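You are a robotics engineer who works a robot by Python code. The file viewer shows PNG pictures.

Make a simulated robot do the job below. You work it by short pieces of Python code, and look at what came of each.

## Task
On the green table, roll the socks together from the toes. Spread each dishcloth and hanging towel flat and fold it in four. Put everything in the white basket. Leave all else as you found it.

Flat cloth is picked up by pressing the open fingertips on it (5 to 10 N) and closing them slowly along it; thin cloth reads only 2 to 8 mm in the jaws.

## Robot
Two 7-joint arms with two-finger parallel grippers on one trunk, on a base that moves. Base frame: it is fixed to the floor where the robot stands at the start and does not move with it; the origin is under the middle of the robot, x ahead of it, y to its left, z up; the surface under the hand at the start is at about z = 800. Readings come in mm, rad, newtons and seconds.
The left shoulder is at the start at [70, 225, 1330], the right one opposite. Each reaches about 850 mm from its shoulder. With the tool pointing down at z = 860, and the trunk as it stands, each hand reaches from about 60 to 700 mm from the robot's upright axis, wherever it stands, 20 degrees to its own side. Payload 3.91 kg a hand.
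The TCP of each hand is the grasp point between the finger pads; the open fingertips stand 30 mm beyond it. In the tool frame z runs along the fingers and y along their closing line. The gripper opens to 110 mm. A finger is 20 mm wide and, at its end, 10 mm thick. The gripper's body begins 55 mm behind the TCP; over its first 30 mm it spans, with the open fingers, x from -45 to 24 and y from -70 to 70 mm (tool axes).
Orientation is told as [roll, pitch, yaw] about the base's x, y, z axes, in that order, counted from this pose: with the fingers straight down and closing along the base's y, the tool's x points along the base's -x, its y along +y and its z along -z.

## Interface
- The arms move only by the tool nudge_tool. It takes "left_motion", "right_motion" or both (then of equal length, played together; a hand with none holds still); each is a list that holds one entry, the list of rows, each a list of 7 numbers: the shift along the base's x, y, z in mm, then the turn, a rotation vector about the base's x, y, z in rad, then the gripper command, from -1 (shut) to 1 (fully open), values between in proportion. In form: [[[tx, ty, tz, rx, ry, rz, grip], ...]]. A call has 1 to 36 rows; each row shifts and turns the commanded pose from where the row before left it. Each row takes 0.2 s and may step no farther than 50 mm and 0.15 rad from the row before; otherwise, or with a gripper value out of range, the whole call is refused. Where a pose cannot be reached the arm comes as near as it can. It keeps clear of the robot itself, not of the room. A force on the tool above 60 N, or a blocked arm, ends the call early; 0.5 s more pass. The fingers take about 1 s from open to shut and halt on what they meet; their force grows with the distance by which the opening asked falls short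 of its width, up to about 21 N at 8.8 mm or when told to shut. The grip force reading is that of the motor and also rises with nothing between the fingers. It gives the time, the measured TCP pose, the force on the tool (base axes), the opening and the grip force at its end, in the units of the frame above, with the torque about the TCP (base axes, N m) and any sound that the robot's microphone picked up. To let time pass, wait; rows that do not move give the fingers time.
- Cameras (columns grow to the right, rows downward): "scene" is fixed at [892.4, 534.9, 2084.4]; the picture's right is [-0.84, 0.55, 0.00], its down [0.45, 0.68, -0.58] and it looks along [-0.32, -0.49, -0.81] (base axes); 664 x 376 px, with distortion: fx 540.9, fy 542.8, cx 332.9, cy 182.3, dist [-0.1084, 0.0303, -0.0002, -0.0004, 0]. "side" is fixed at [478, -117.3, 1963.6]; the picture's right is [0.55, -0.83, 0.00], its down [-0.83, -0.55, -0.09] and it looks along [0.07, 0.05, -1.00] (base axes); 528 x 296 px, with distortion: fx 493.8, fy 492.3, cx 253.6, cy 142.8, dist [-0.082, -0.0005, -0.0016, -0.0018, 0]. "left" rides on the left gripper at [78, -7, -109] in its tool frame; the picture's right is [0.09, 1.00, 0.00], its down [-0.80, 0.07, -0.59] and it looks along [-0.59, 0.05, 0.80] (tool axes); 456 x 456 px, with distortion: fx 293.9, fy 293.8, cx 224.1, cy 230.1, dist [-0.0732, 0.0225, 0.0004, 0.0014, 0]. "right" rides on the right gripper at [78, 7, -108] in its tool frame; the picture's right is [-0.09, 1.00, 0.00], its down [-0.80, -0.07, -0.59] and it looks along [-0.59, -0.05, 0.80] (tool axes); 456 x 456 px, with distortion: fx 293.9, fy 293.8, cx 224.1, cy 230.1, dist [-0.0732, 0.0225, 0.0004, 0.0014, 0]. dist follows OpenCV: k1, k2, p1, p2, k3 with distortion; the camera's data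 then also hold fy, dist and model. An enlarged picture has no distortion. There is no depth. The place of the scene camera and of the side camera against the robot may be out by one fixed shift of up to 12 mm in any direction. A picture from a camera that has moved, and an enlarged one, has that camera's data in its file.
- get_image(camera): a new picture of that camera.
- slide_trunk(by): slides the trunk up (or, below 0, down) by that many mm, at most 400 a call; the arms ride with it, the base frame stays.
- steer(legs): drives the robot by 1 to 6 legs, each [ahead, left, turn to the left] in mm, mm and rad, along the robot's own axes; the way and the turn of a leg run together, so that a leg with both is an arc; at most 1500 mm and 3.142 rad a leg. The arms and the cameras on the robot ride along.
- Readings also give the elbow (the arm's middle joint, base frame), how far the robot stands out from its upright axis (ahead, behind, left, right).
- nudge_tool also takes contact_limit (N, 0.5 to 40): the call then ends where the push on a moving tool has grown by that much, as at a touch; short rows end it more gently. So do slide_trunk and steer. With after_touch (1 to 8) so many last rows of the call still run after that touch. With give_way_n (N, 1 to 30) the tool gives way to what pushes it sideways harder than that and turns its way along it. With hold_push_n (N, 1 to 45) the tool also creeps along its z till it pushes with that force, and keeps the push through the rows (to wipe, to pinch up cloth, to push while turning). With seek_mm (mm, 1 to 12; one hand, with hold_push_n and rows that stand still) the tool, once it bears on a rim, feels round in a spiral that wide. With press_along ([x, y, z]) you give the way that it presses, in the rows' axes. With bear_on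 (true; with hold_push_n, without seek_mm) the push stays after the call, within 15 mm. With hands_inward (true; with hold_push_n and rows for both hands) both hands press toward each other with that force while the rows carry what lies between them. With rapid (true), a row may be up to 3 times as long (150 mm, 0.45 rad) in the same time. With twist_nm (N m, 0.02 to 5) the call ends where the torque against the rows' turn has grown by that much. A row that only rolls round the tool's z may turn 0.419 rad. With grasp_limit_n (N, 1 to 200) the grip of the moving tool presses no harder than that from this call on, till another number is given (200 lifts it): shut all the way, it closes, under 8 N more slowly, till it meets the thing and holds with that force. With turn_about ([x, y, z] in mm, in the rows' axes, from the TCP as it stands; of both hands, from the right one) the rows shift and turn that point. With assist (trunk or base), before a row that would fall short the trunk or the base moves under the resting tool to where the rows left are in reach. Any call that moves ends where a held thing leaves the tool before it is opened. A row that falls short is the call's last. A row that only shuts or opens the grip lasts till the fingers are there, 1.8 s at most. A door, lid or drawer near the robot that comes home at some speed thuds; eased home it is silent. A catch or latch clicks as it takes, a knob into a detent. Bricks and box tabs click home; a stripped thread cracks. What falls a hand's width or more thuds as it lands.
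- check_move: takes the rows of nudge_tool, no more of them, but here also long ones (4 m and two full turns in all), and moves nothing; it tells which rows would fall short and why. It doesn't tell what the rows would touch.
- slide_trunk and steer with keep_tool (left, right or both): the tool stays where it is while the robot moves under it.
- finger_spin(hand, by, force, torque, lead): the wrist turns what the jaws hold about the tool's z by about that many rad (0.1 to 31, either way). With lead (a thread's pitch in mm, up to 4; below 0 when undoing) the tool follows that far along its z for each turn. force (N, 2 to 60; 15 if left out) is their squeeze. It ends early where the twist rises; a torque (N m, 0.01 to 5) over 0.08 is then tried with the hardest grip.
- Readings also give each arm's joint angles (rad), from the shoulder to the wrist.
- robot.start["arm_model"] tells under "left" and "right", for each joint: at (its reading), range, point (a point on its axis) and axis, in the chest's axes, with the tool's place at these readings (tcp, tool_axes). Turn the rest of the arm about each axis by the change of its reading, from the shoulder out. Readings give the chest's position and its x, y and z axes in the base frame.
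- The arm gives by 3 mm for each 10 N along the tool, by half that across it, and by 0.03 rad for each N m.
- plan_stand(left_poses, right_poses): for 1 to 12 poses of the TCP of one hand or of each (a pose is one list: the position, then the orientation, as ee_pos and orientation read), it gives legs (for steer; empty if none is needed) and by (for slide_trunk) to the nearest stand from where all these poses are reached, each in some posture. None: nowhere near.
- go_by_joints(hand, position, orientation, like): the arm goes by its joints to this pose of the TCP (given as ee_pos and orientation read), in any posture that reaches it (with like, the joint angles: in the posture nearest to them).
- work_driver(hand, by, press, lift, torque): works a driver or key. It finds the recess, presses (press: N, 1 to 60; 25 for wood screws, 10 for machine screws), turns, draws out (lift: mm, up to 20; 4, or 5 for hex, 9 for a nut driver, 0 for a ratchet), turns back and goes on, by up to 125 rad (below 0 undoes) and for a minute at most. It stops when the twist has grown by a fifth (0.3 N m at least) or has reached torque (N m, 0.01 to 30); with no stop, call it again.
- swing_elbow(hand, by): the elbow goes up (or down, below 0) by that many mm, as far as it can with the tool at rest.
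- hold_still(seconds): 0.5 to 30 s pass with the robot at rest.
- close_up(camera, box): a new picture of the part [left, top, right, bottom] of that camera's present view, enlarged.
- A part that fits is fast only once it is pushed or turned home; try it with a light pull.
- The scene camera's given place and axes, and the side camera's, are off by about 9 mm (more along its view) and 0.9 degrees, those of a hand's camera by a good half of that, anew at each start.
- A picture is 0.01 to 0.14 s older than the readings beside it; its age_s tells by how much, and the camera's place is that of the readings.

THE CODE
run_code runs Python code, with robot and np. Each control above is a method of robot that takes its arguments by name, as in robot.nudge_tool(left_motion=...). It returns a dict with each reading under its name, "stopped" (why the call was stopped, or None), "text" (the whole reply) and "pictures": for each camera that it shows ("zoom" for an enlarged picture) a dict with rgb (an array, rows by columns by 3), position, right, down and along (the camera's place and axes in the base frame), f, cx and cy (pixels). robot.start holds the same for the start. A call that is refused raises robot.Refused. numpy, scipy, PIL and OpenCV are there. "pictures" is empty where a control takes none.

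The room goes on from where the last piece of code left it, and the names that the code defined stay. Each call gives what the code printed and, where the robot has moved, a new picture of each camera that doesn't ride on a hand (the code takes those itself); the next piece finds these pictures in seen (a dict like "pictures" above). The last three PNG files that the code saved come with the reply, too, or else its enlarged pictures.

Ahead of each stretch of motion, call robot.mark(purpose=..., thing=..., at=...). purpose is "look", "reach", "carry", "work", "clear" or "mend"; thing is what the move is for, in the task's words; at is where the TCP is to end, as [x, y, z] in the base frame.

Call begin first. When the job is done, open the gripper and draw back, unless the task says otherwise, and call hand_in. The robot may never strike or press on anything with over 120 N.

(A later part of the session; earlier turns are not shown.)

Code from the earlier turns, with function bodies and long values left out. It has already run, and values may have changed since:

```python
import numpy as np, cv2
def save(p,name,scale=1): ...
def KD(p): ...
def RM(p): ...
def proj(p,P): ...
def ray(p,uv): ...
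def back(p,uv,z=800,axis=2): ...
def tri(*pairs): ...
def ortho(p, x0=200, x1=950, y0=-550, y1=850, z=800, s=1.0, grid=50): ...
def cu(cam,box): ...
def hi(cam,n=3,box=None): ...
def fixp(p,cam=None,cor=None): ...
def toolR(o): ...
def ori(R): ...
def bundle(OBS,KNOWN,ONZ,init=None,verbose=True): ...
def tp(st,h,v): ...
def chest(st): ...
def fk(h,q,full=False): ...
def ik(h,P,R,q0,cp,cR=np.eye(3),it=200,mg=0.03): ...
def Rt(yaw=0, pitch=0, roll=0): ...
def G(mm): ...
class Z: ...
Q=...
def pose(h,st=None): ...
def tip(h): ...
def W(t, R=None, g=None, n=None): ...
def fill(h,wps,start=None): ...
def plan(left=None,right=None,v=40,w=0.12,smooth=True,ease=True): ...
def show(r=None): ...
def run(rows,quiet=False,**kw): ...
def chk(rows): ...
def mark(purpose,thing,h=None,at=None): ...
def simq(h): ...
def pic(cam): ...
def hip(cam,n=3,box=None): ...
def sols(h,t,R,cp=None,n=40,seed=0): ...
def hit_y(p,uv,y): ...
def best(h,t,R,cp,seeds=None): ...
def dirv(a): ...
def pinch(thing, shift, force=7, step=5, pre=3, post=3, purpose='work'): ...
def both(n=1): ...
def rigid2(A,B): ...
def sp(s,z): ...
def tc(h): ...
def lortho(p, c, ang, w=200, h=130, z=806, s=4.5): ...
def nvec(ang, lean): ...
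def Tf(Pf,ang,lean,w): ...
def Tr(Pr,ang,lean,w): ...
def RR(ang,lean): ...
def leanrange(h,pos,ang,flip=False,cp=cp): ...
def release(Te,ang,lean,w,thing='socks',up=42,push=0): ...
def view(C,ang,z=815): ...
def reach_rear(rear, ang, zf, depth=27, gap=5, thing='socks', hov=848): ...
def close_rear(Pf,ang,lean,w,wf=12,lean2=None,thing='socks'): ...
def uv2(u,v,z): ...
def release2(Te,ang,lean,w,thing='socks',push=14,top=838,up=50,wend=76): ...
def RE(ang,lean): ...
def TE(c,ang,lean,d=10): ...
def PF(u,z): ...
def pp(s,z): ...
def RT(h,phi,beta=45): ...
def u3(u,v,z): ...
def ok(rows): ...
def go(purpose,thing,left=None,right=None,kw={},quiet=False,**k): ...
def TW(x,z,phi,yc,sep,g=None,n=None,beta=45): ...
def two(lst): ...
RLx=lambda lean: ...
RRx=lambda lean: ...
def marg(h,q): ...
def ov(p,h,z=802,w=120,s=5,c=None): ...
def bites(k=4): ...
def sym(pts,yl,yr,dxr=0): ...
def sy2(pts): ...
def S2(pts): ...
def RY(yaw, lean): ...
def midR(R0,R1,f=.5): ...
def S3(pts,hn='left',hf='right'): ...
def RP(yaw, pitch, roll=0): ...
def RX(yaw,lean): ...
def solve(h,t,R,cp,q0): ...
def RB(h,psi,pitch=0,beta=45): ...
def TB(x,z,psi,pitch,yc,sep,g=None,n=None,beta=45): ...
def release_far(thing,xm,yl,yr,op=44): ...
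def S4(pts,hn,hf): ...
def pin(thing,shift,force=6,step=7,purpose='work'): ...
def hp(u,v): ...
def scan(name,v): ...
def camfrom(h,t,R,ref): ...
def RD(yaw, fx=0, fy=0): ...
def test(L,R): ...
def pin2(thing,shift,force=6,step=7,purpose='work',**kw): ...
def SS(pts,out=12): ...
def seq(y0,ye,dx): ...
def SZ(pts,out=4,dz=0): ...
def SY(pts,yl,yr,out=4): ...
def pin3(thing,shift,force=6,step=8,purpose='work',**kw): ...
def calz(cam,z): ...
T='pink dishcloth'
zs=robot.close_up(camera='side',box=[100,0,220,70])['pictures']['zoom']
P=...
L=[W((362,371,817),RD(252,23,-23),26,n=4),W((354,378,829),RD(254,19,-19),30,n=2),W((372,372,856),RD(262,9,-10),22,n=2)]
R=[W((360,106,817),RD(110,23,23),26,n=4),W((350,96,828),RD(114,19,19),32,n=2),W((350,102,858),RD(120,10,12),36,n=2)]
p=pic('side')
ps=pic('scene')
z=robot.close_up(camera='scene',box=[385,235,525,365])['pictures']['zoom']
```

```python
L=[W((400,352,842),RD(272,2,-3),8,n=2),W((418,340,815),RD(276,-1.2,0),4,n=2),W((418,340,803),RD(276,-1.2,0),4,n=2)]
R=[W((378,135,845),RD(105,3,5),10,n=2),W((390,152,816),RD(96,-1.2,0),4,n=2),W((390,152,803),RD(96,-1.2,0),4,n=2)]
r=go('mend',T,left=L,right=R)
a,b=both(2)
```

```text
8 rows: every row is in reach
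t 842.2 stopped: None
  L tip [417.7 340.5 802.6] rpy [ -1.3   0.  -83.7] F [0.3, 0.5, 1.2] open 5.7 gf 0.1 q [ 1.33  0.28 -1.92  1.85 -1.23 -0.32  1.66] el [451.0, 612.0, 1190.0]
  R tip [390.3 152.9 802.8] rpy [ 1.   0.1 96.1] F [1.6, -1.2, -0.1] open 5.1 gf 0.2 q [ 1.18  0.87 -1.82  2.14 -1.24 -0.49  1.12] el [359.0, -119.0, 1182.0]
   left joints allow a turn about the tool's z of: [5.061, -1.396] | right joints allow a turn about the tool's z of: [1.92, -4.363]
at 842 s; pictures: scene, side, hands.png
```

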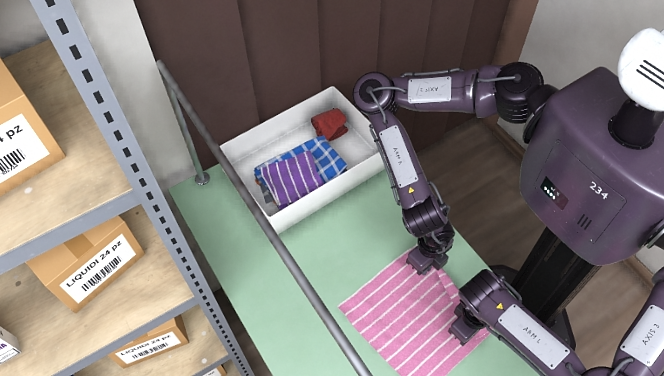

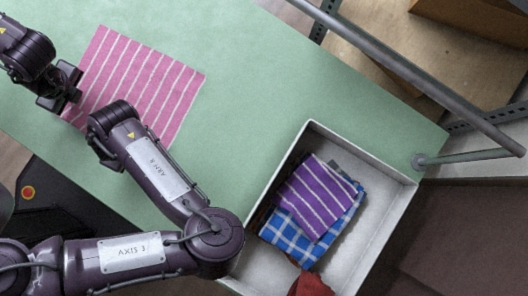

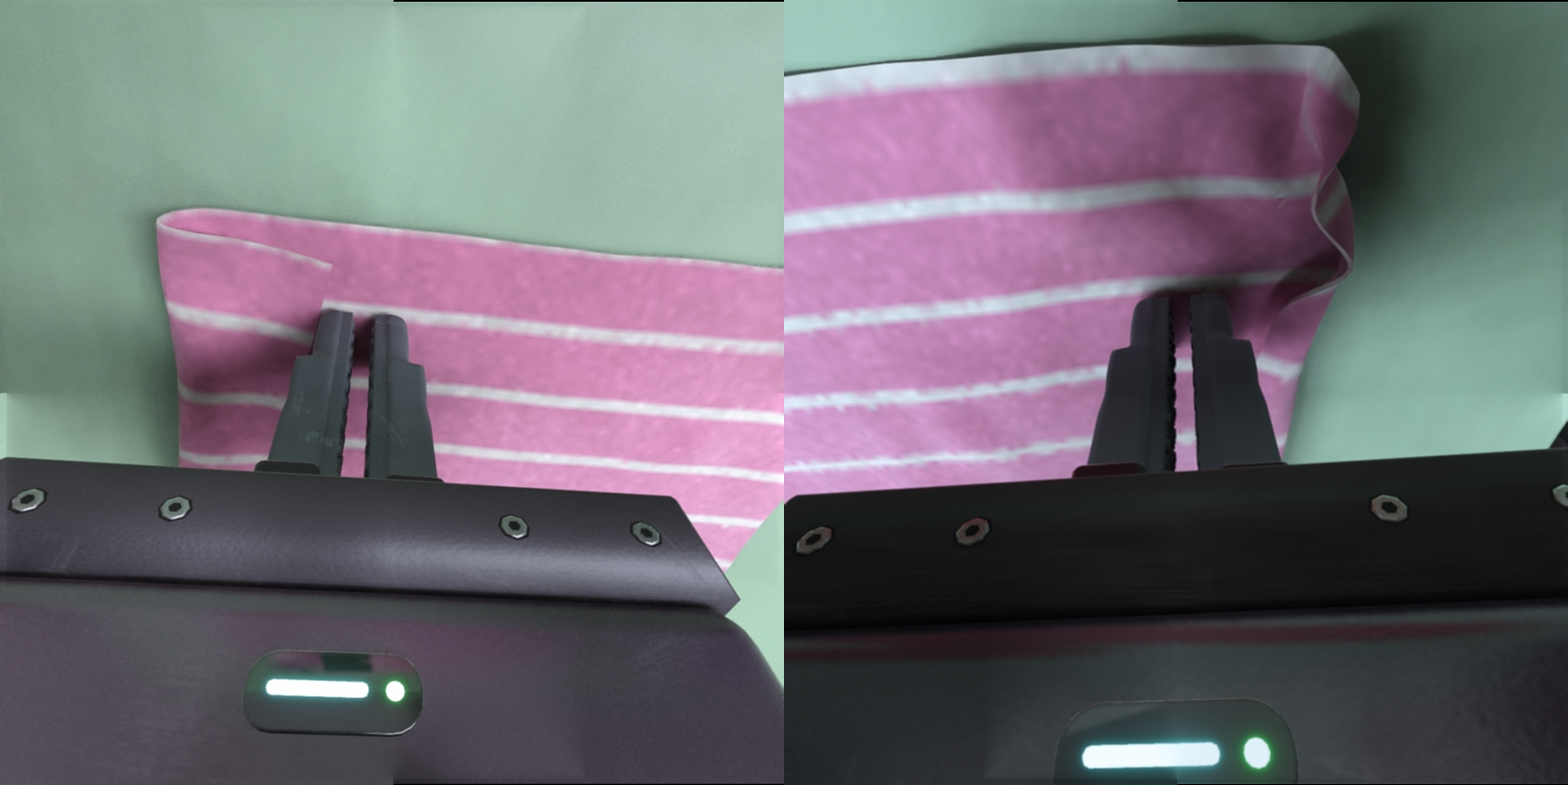

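```python
save(np.hstack([ov(a,'left',803,120,5),ov(b,'right',803,120,5)]),'ov.png')
```

```text
at 842 s; pictures: ov.png
```

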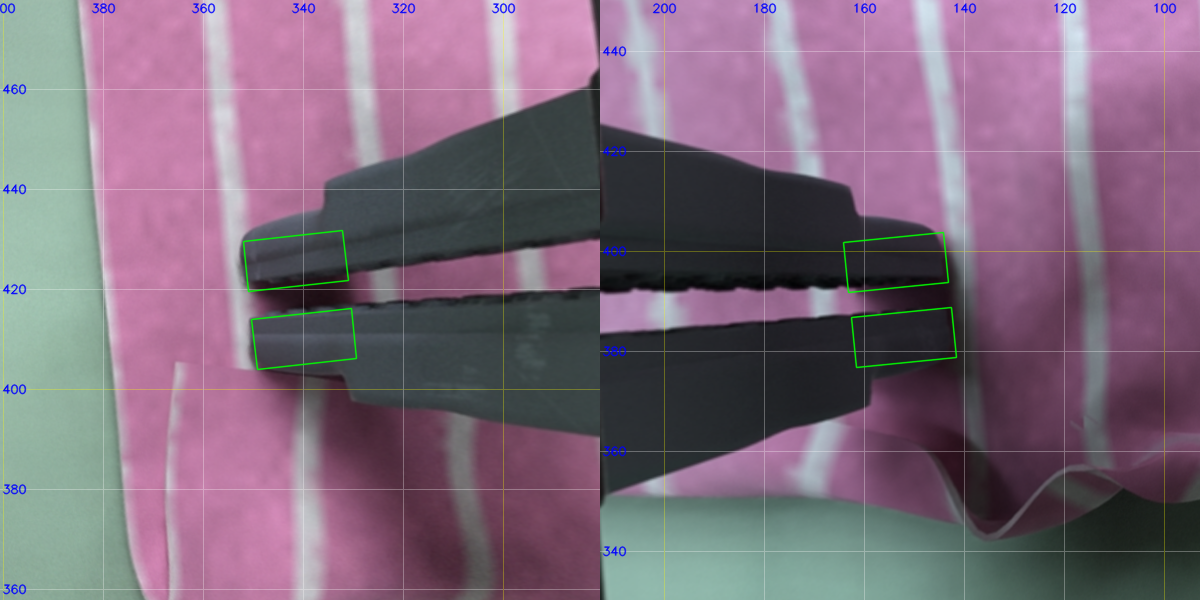

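```python
n=10;u=np.array([np.cos(np.radians(6)),np.sin(np.radians(6))])
rows={}
for h,o0,o1 in (('left',5,108),('right',5,70)):
    o=np.linspace(o0,o1,n+1);d=-np.diff(o)/2
    rows[h]=[[0,0,0,0,0,0,Q.g[h]]]*2+[[d[i]*u[0],d[i]*u[1],0,0,0,0,G(o[i+1])] for i in range(n)]+[[0,0,0,0,0,0,G(o1)]]
mark('mend',T,at=pose('left')[0]+np.array([-51,-5,0]))
r=run(rows,hold_push_n=4)
a,b=both(2)
z=robot.close_up(camera='scene',box=[385,235,545,376])['pictures']['zoom'];save(z,'z1.png',2)
```

```text
t 845.2 stopped: None
  L tip [366.9 335.1 802.2] rpy [ -0.9   0.2 -83.8] F [3.5, 2.7, 3.7] open 108.0 gf 0.0 q [ 1.28  0.24 -1.93  1.96 -1.27 -0.4   1.82] el [450.0, 599.0, 1176.0]
  R tip [358.5 149.1 801.7] rpy [ 0.7  0.1 96.1] F [0.3, 0.0, 4.0] open 70.2 gf 0.6 q [ 1.14  0.9  -1.84  2.22 -1.23 -0.57  1.15] el [348.0, -127.0, 1178.0]
   left joints allow a turn about the tool's z of: [5.236, -1.222] | right joints allow a turn about the tool's z of: [1.92, -4.363]
at 845 s; pictures: scene, side, hands.png, z1.png
```

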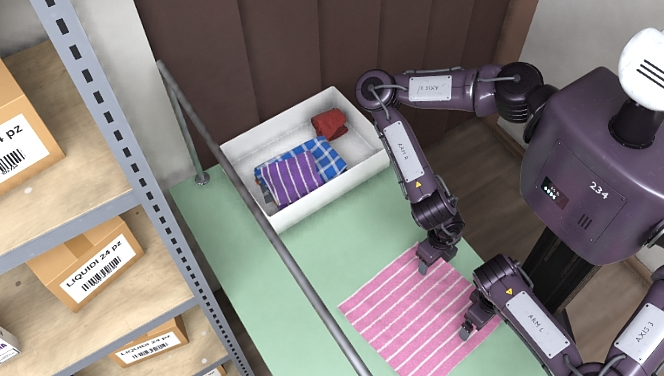

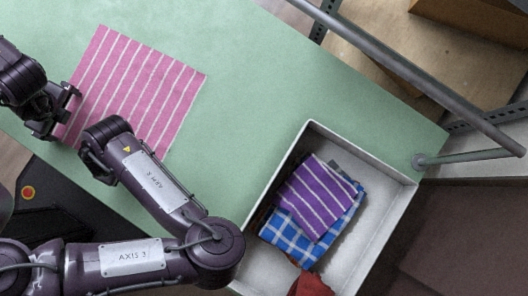

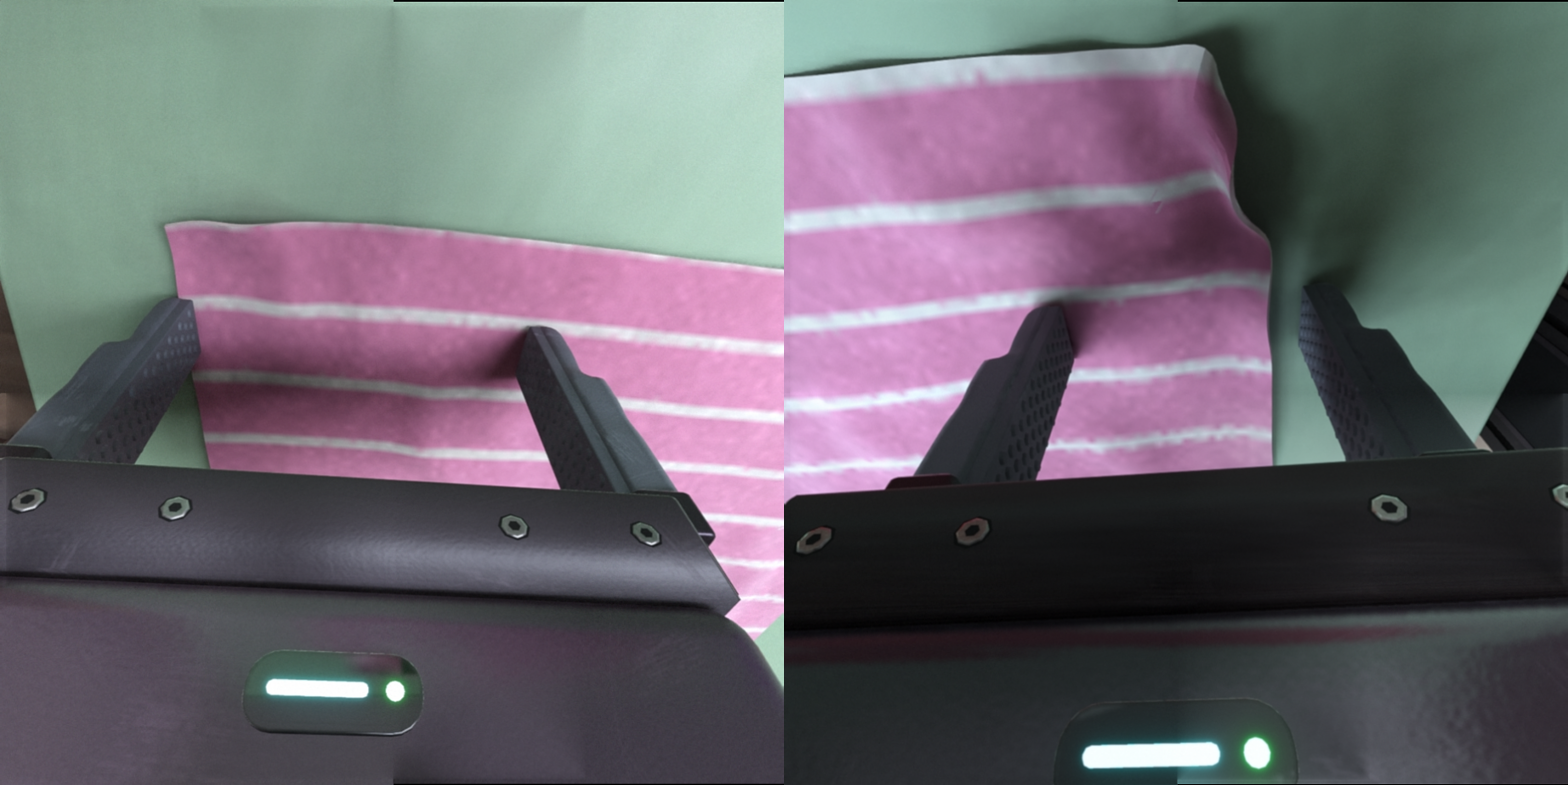

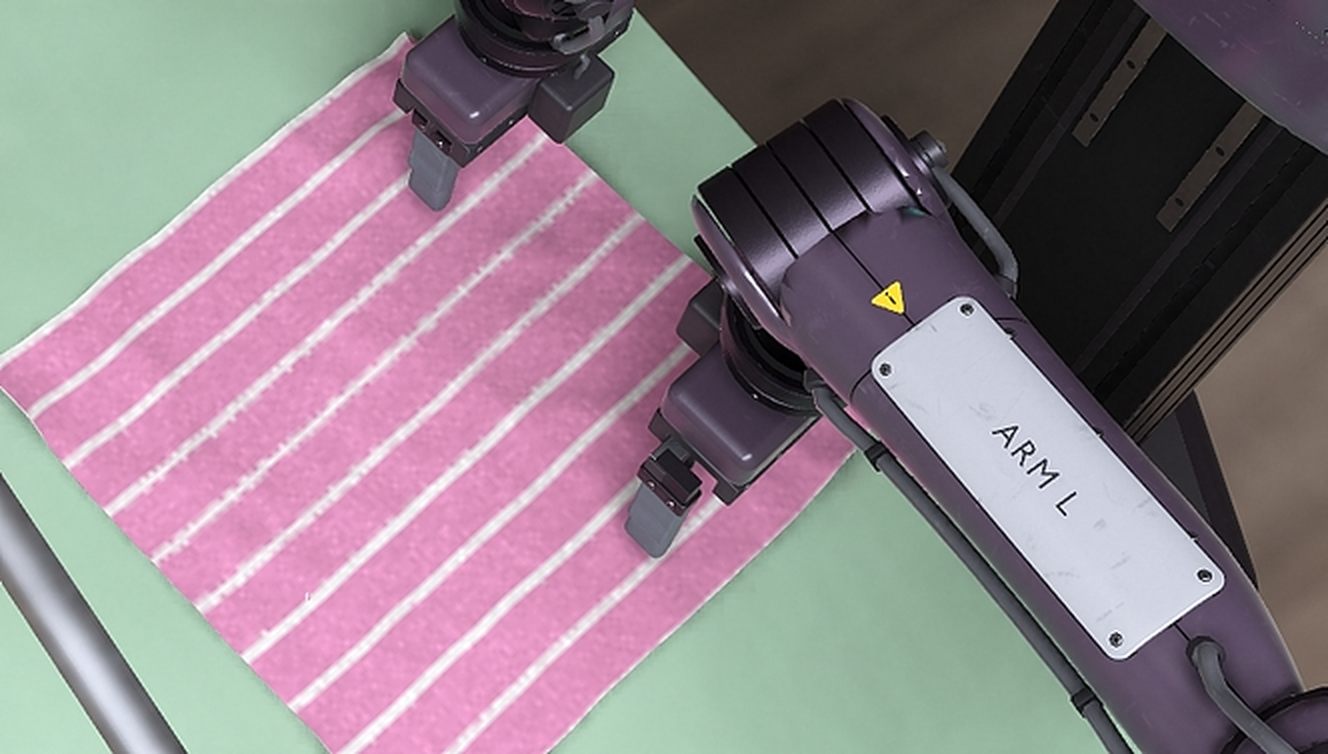

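```python
L=[W((368,335,830),RD(276,0,0),100,n=2),W((490,310,870),RD(232),60),W((601,252,838),RY(186,0),40,n=3)]
R=[W((362,146,824),RD(96,-1,0),60,n=2),W((382,108,826),RD(100,-1.2,0),6),W((384,105,803),RD(100,-1.2,0),5,n=3)]
r=go('mend',T,left=L,right=R,quiet=True,w=.14)
n=7;u=np.array([np.cos(np.radians(10)),np.sin(np.radians(10))]);o=np.linspace(5,60,n+1);d=-np.diff(o)/2
rows={'right':[[0,0,0,0,0,0,Q.g['right']]]*2+[[d[i]*u[0],d[i]*u[1],0,0,0,0,G(o[i+1])] for i in range(n)]+[[0,0,0,0,0,0,G(60)]]}
mark('mend',T,at=pose('right')[0]+np.array([-27,-5,0]))
r=run(rows,hold_push_n=4,quiet=True)
r=go('reach',T,right=[W((358,104,828),RD(104),56,n=2),W((345,165,850),RD(150),44),W((333,224,838),RY(186,0),40,n=4)],w=.14,quiet=True)
a,b=both(2)
save(np.hstack([ortho(a,480,680,60,440,802,2,20),ortho(b,260,460,40,420,802,2,20)]),'o.png')
save(np.hstack([ov(a,'left',802,120,5),ov(b,'right',802,120,5)]),'ov.png')
```

```text
15 rows: every row is in reach
14 rows: every row is in reach
at 854 s; pictures: scene, side, hands.png, o.png, ov.png
```

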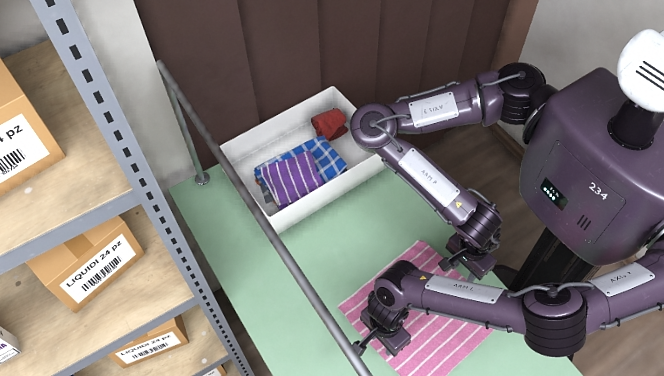

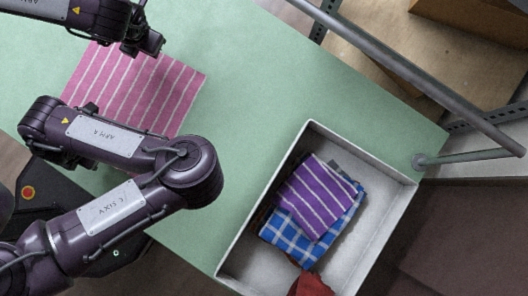

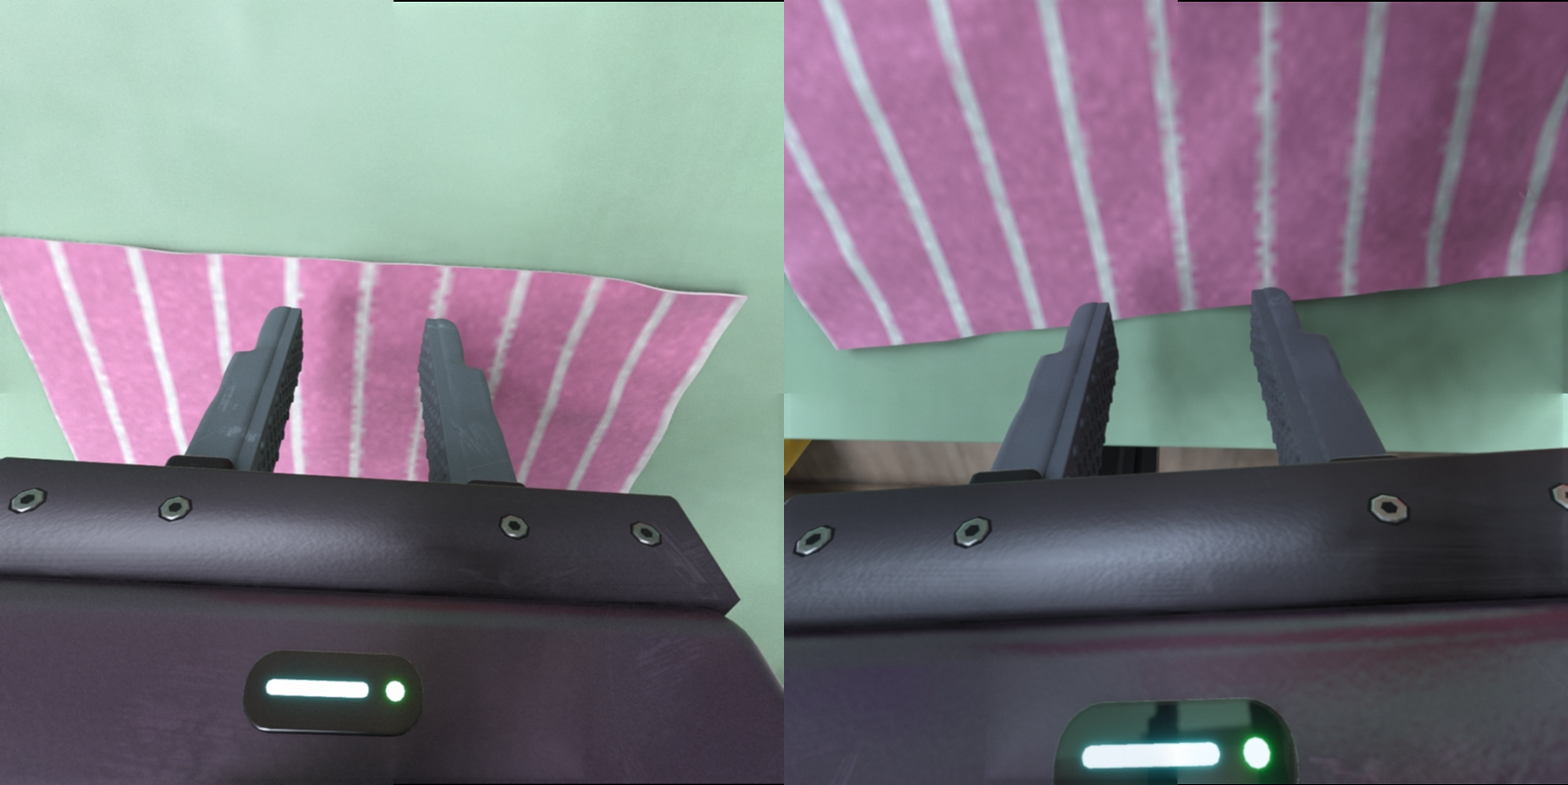

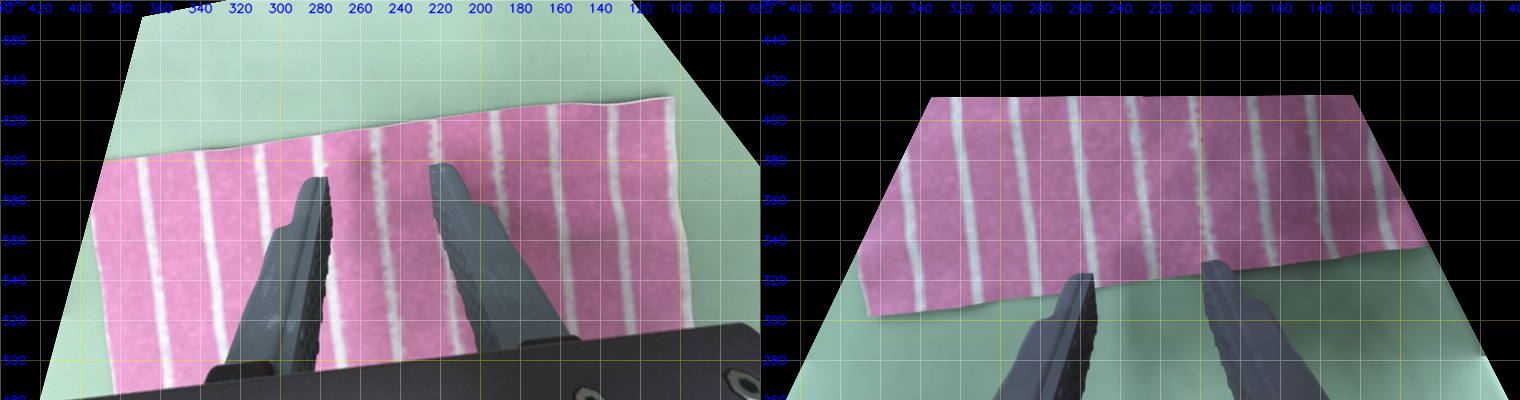

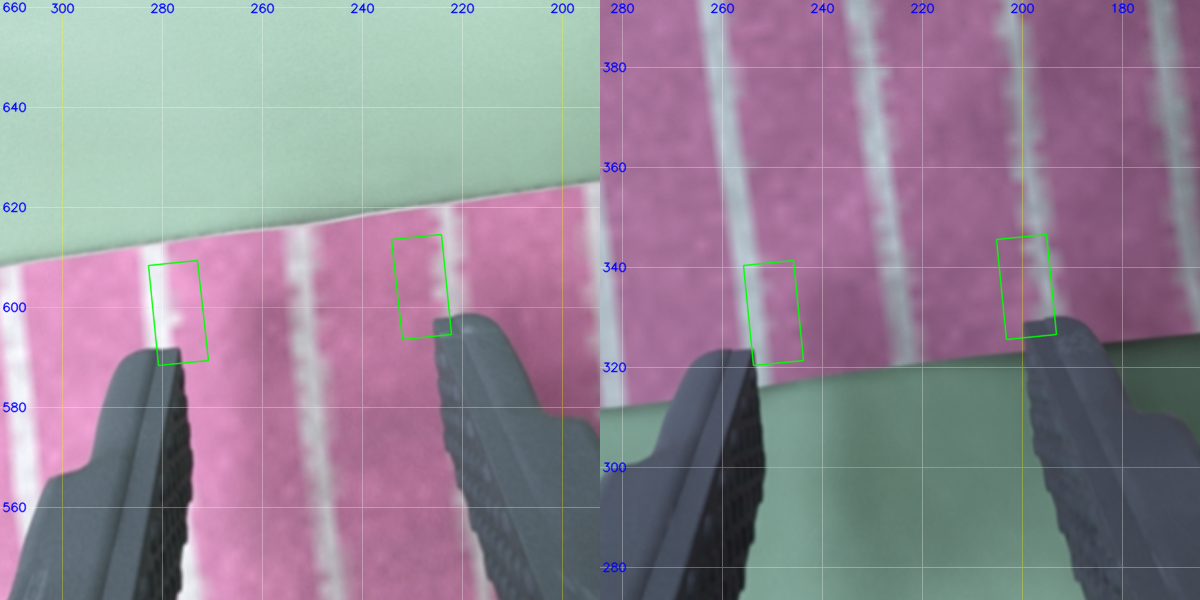

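```python
z=robot.close_up(camera='scene',box=[385,225,465,285])['pictures']['zoom'];save(z,'z1.png',1.2)
go('reach',T,left=[W((605,245.5,802),RY(186,0),40,n=4)],right=[W((333,218.5,802),RY(186,0),40,n=4)],quiet=True)
r=pin3(T,{'left':(0,0,0),'right':(0,0,0)},force=6,step=7)
a,b=both(2)
```

```text
5 rows: every row is in reach
pinch 865.9 [('left', array([605. , 245.3, 801.8]), 3.0, 3.0, [0.9, 0.6, 4.3]), ('right', array([332.6, 218.7, 801.5]), 2.4, 21.3, [1.7, 0.8, 7.0])] None
at 866 s; pictures: scene, side, z1.png, hands.png
```

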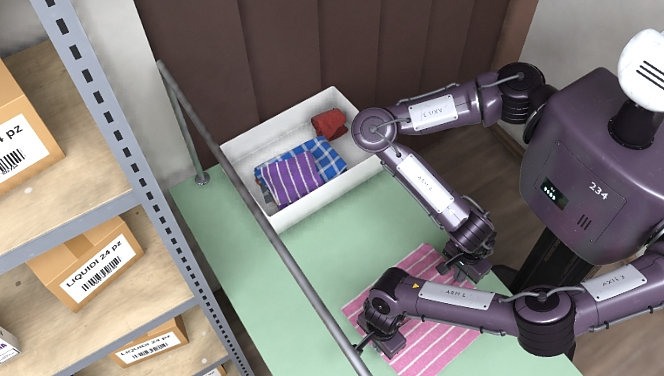

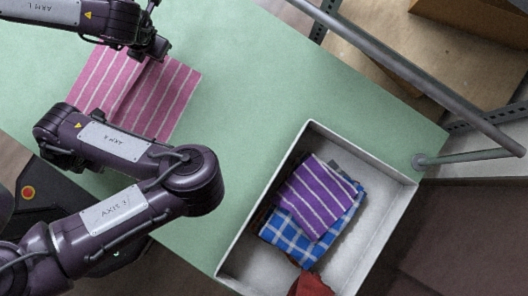

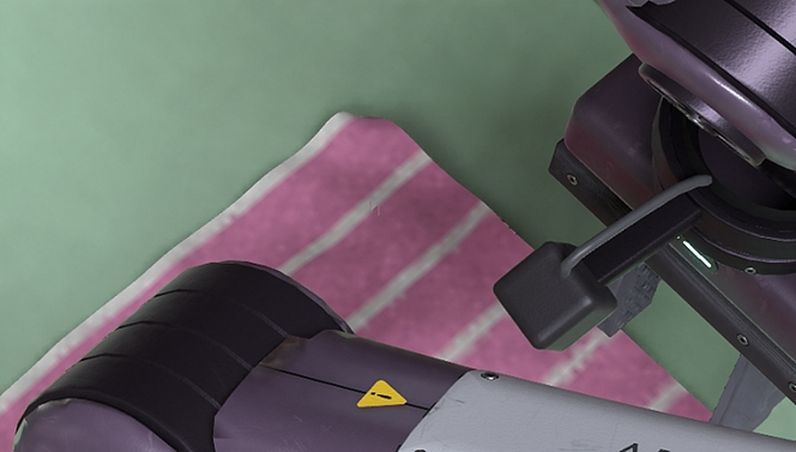

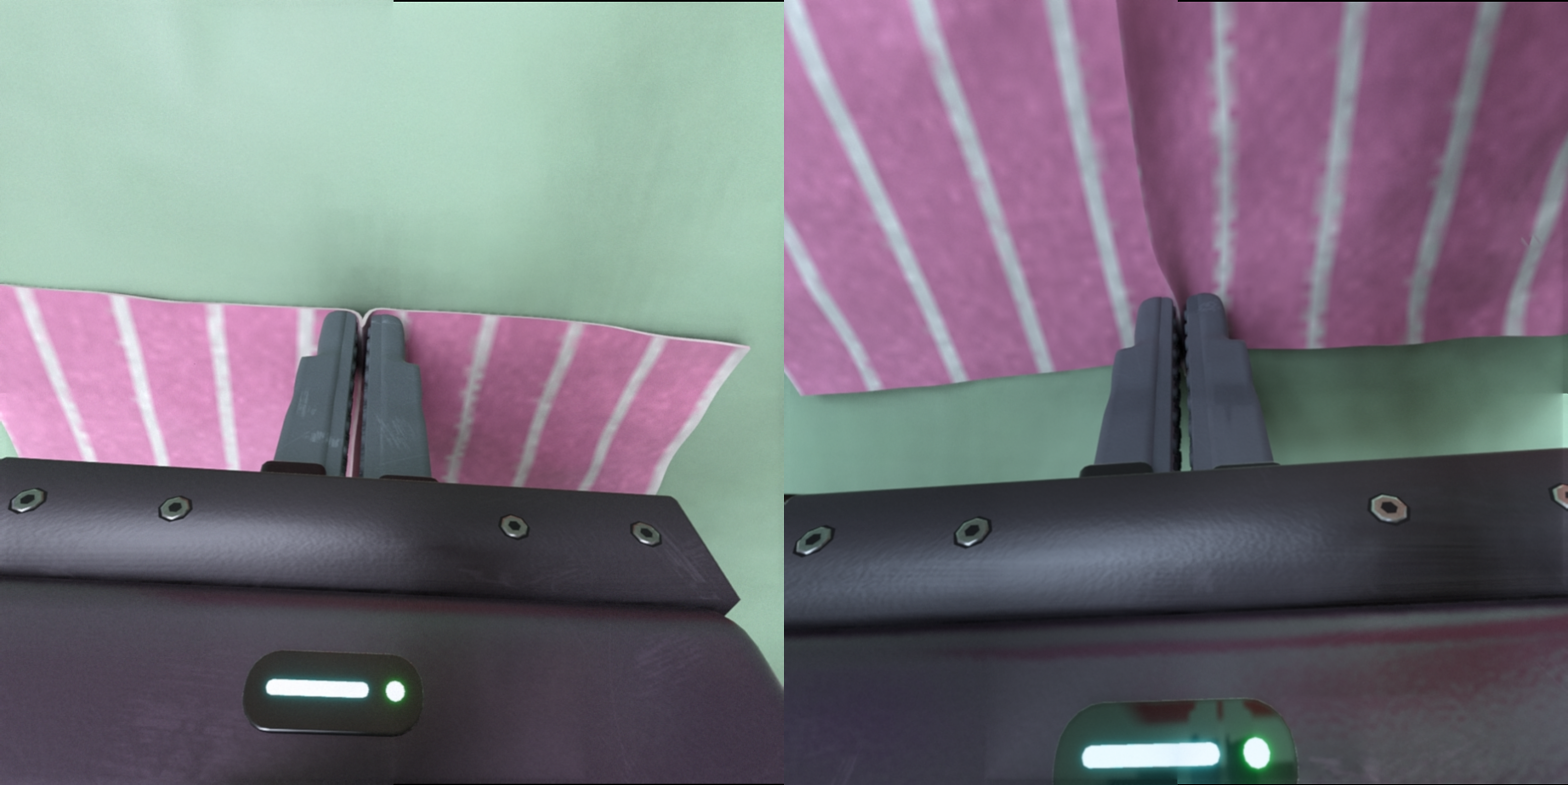

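```python
S={'right':[W((338,218,858),RY(185,0),0,4),W((354,204,920),RY(182,0),0,2),W((370,182,963),RY(180,0),0,3)],
   'left':[W((610,241,858),RY(185,0),0,4),W((626.5,215,920),RY(182,3),0,2),W((642.5,182,963),RY(180,6),0,3)]}
r=go('work',T,**S)
a,b=both(2)
```

```text
10 rows: every row is in reach
t 868.9 stopped: None
  L tip [642.5 181.3 960.6] rpy [  6.2   0.  180. ] F [1.1, 1.2, 1.6] open 3.0 gf 2.7 q [ 1.73 -0.34 -2.01  0.77 -1.22  0.5  -0.39] el [443.0, 430.0, 1301.0]
  R tip [370.3 180.  961.7] rpy [ 1.000e-01 -3.000e-01 -1.798e+02] F [1.0, -0.2, 2.1] open 2.4 gf 21.0 q [ 1.72  0.78 -1.75  2.52 -1.45  0.    0.16] el [394.0, -99.0, 1294.0]
   left joints allow a turn about the tool's z of: [1.047, -3.665] | right joints allow a turn about the tool's z of: [2.793, -3.142]
at 870 s; pictures: scene, side, hands.png
```

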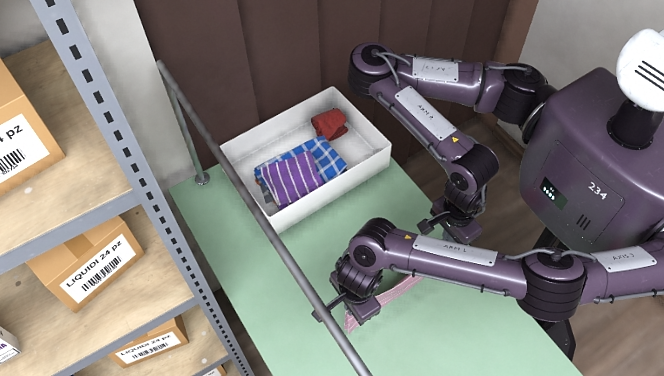

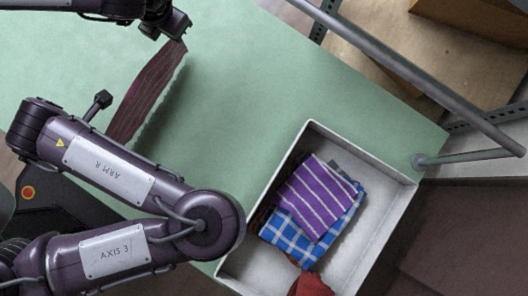

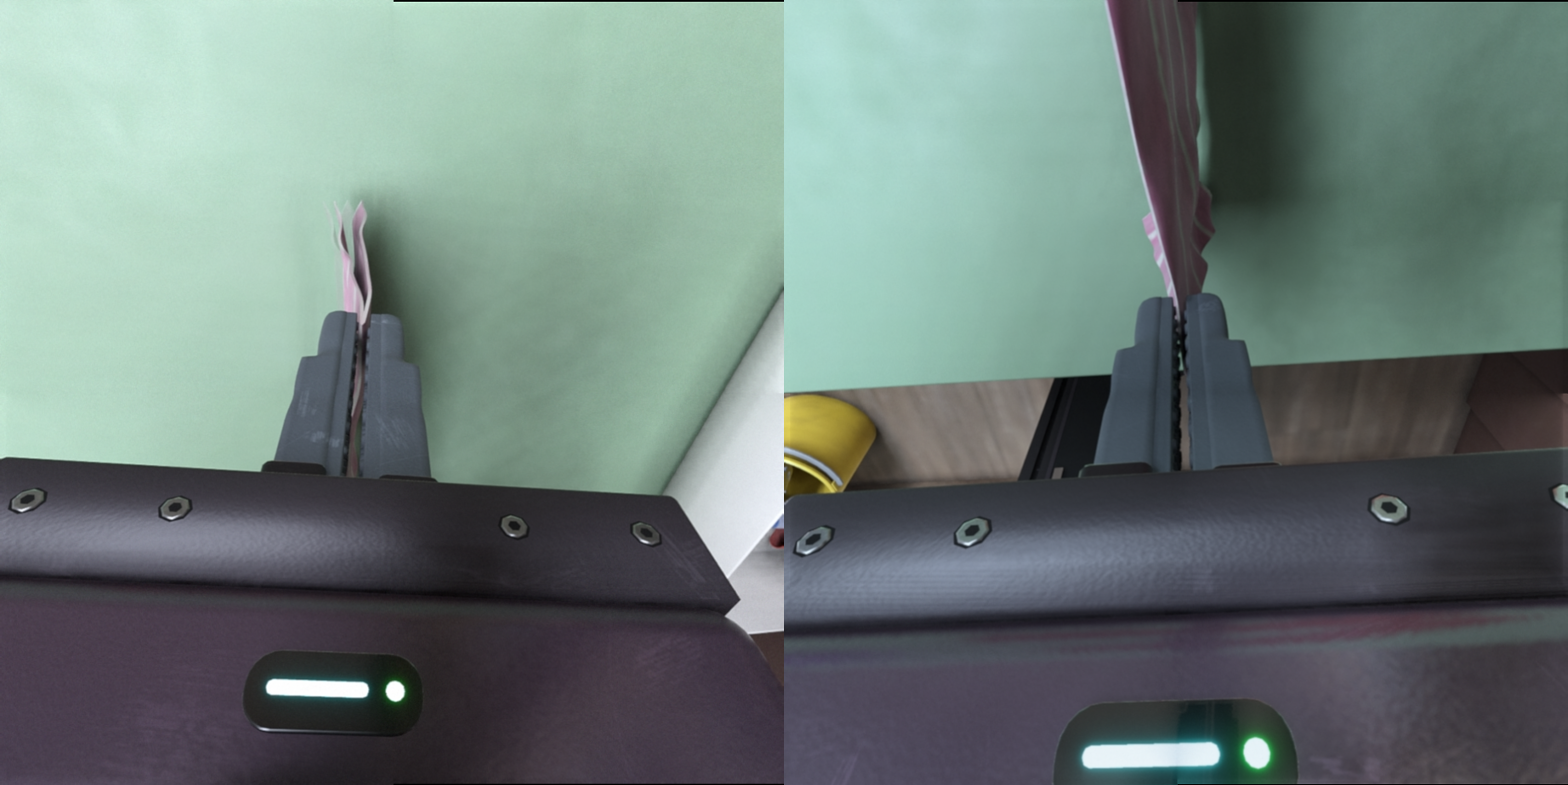

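```python
xn,xf=370,642.5
S=S4([(xn,xf,215,946,4,12,0,2),(xn,xf,265,918,7,20,0,2),(xn,xf,318,862,8,22,0,2),(xn,xf,362,828,8,20,0,2),(xn,xf,380,815,8,18,0,2),(xn,xf,390,818,8,16,26,3),(xn,xf,395,852,4,10,32,2)],'right','left')
r=go('work',T,**S,v=40,w=.14,quiet=True)
a,b=both(2)
p=pic('side');ps=pic('scene')
save(np.hstack([ortho(ps,300,720,100,520,803,1.7,50),ortho(p,300,720,100,520,803,1.7,50)]),'o.png')
```

```text
16 rows: every row is in reach
at 874 s; pictures: scene, side, hands.png, o.png
```

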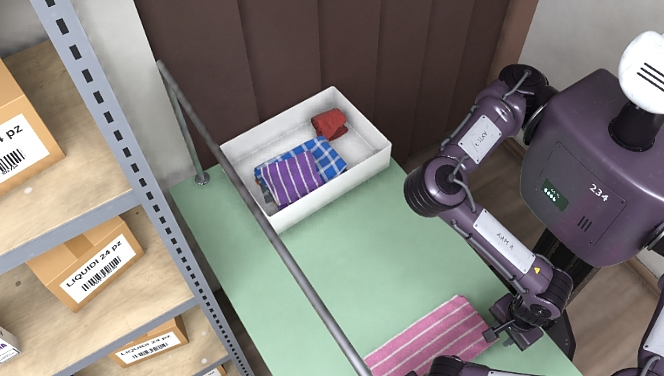

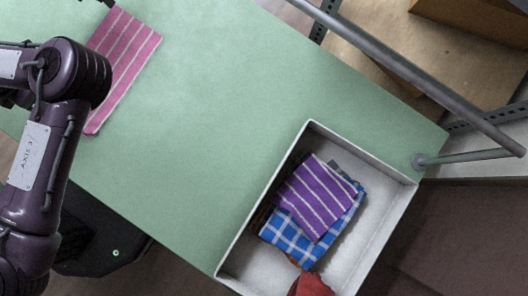

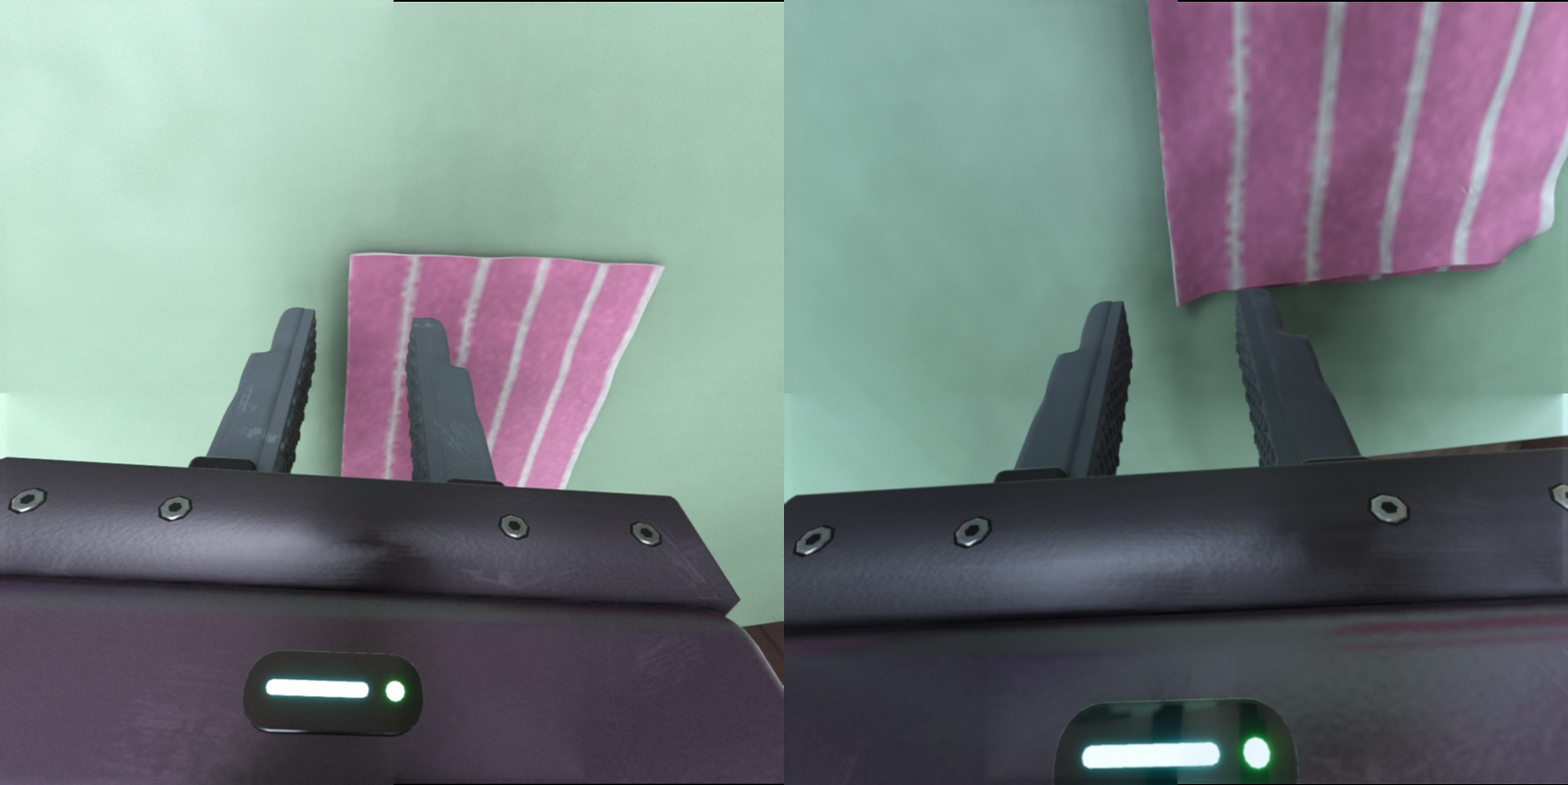

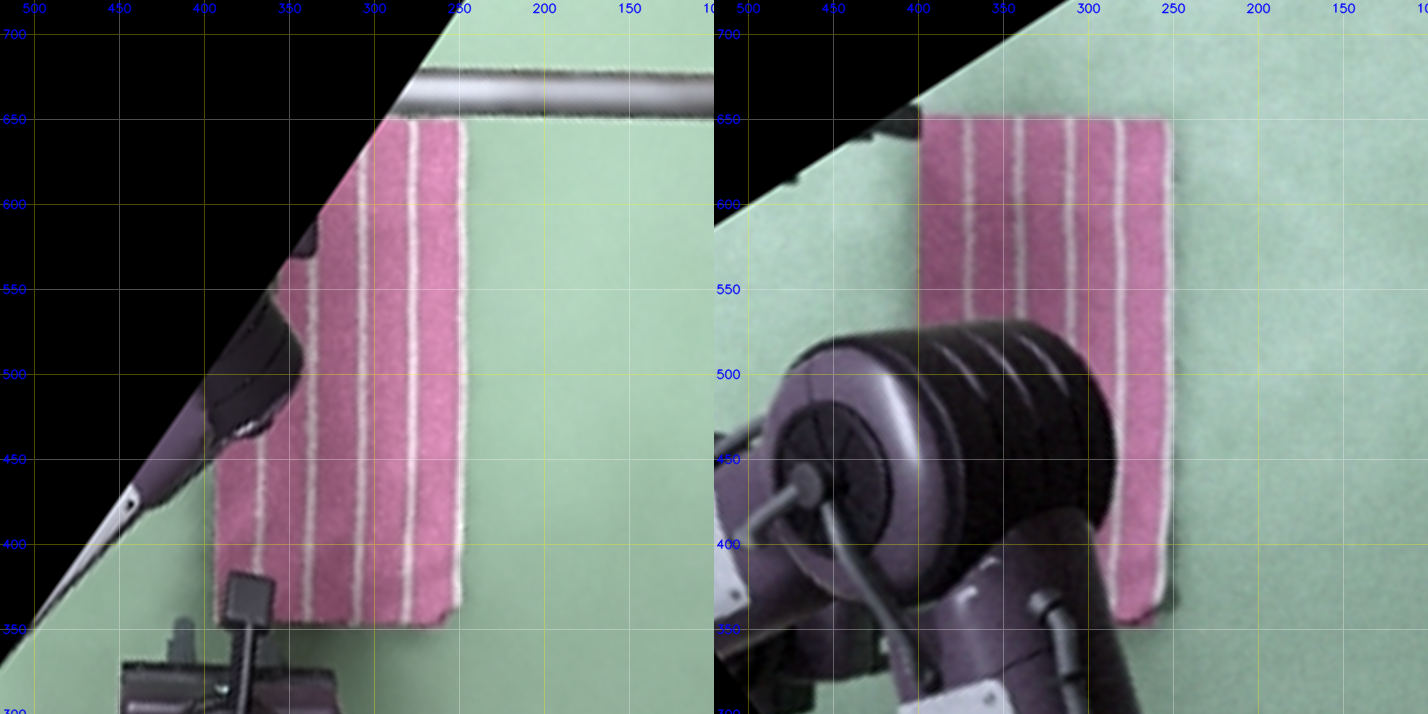

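```python
L=[W((590,412,865),RD(225,0,-8),38),W((507,385,836),RD(270,0,-5),46,n=4)]
R=[W((420,295,865),RD(135,0,4),38),W((507,266,836),RD(90,0,5),46,n=4)]
r=go('reach',T,left=L,right=R,quiet=True)
a,b=both(2)
save(np.hstack([ortho(a,340,670,330,430,804,2.6,20),ortho(b,340,670,220,320,804,2.6,20)]),'o.png')
save(np.hstack([ov(a,'left',804,120,5),ov(b,'right',804,120,5)]),'ov.png')
```

```text
15 rows: every row is in reach
at 878 s; pictures: scene, side, hands.png, o.png, ov.png
```

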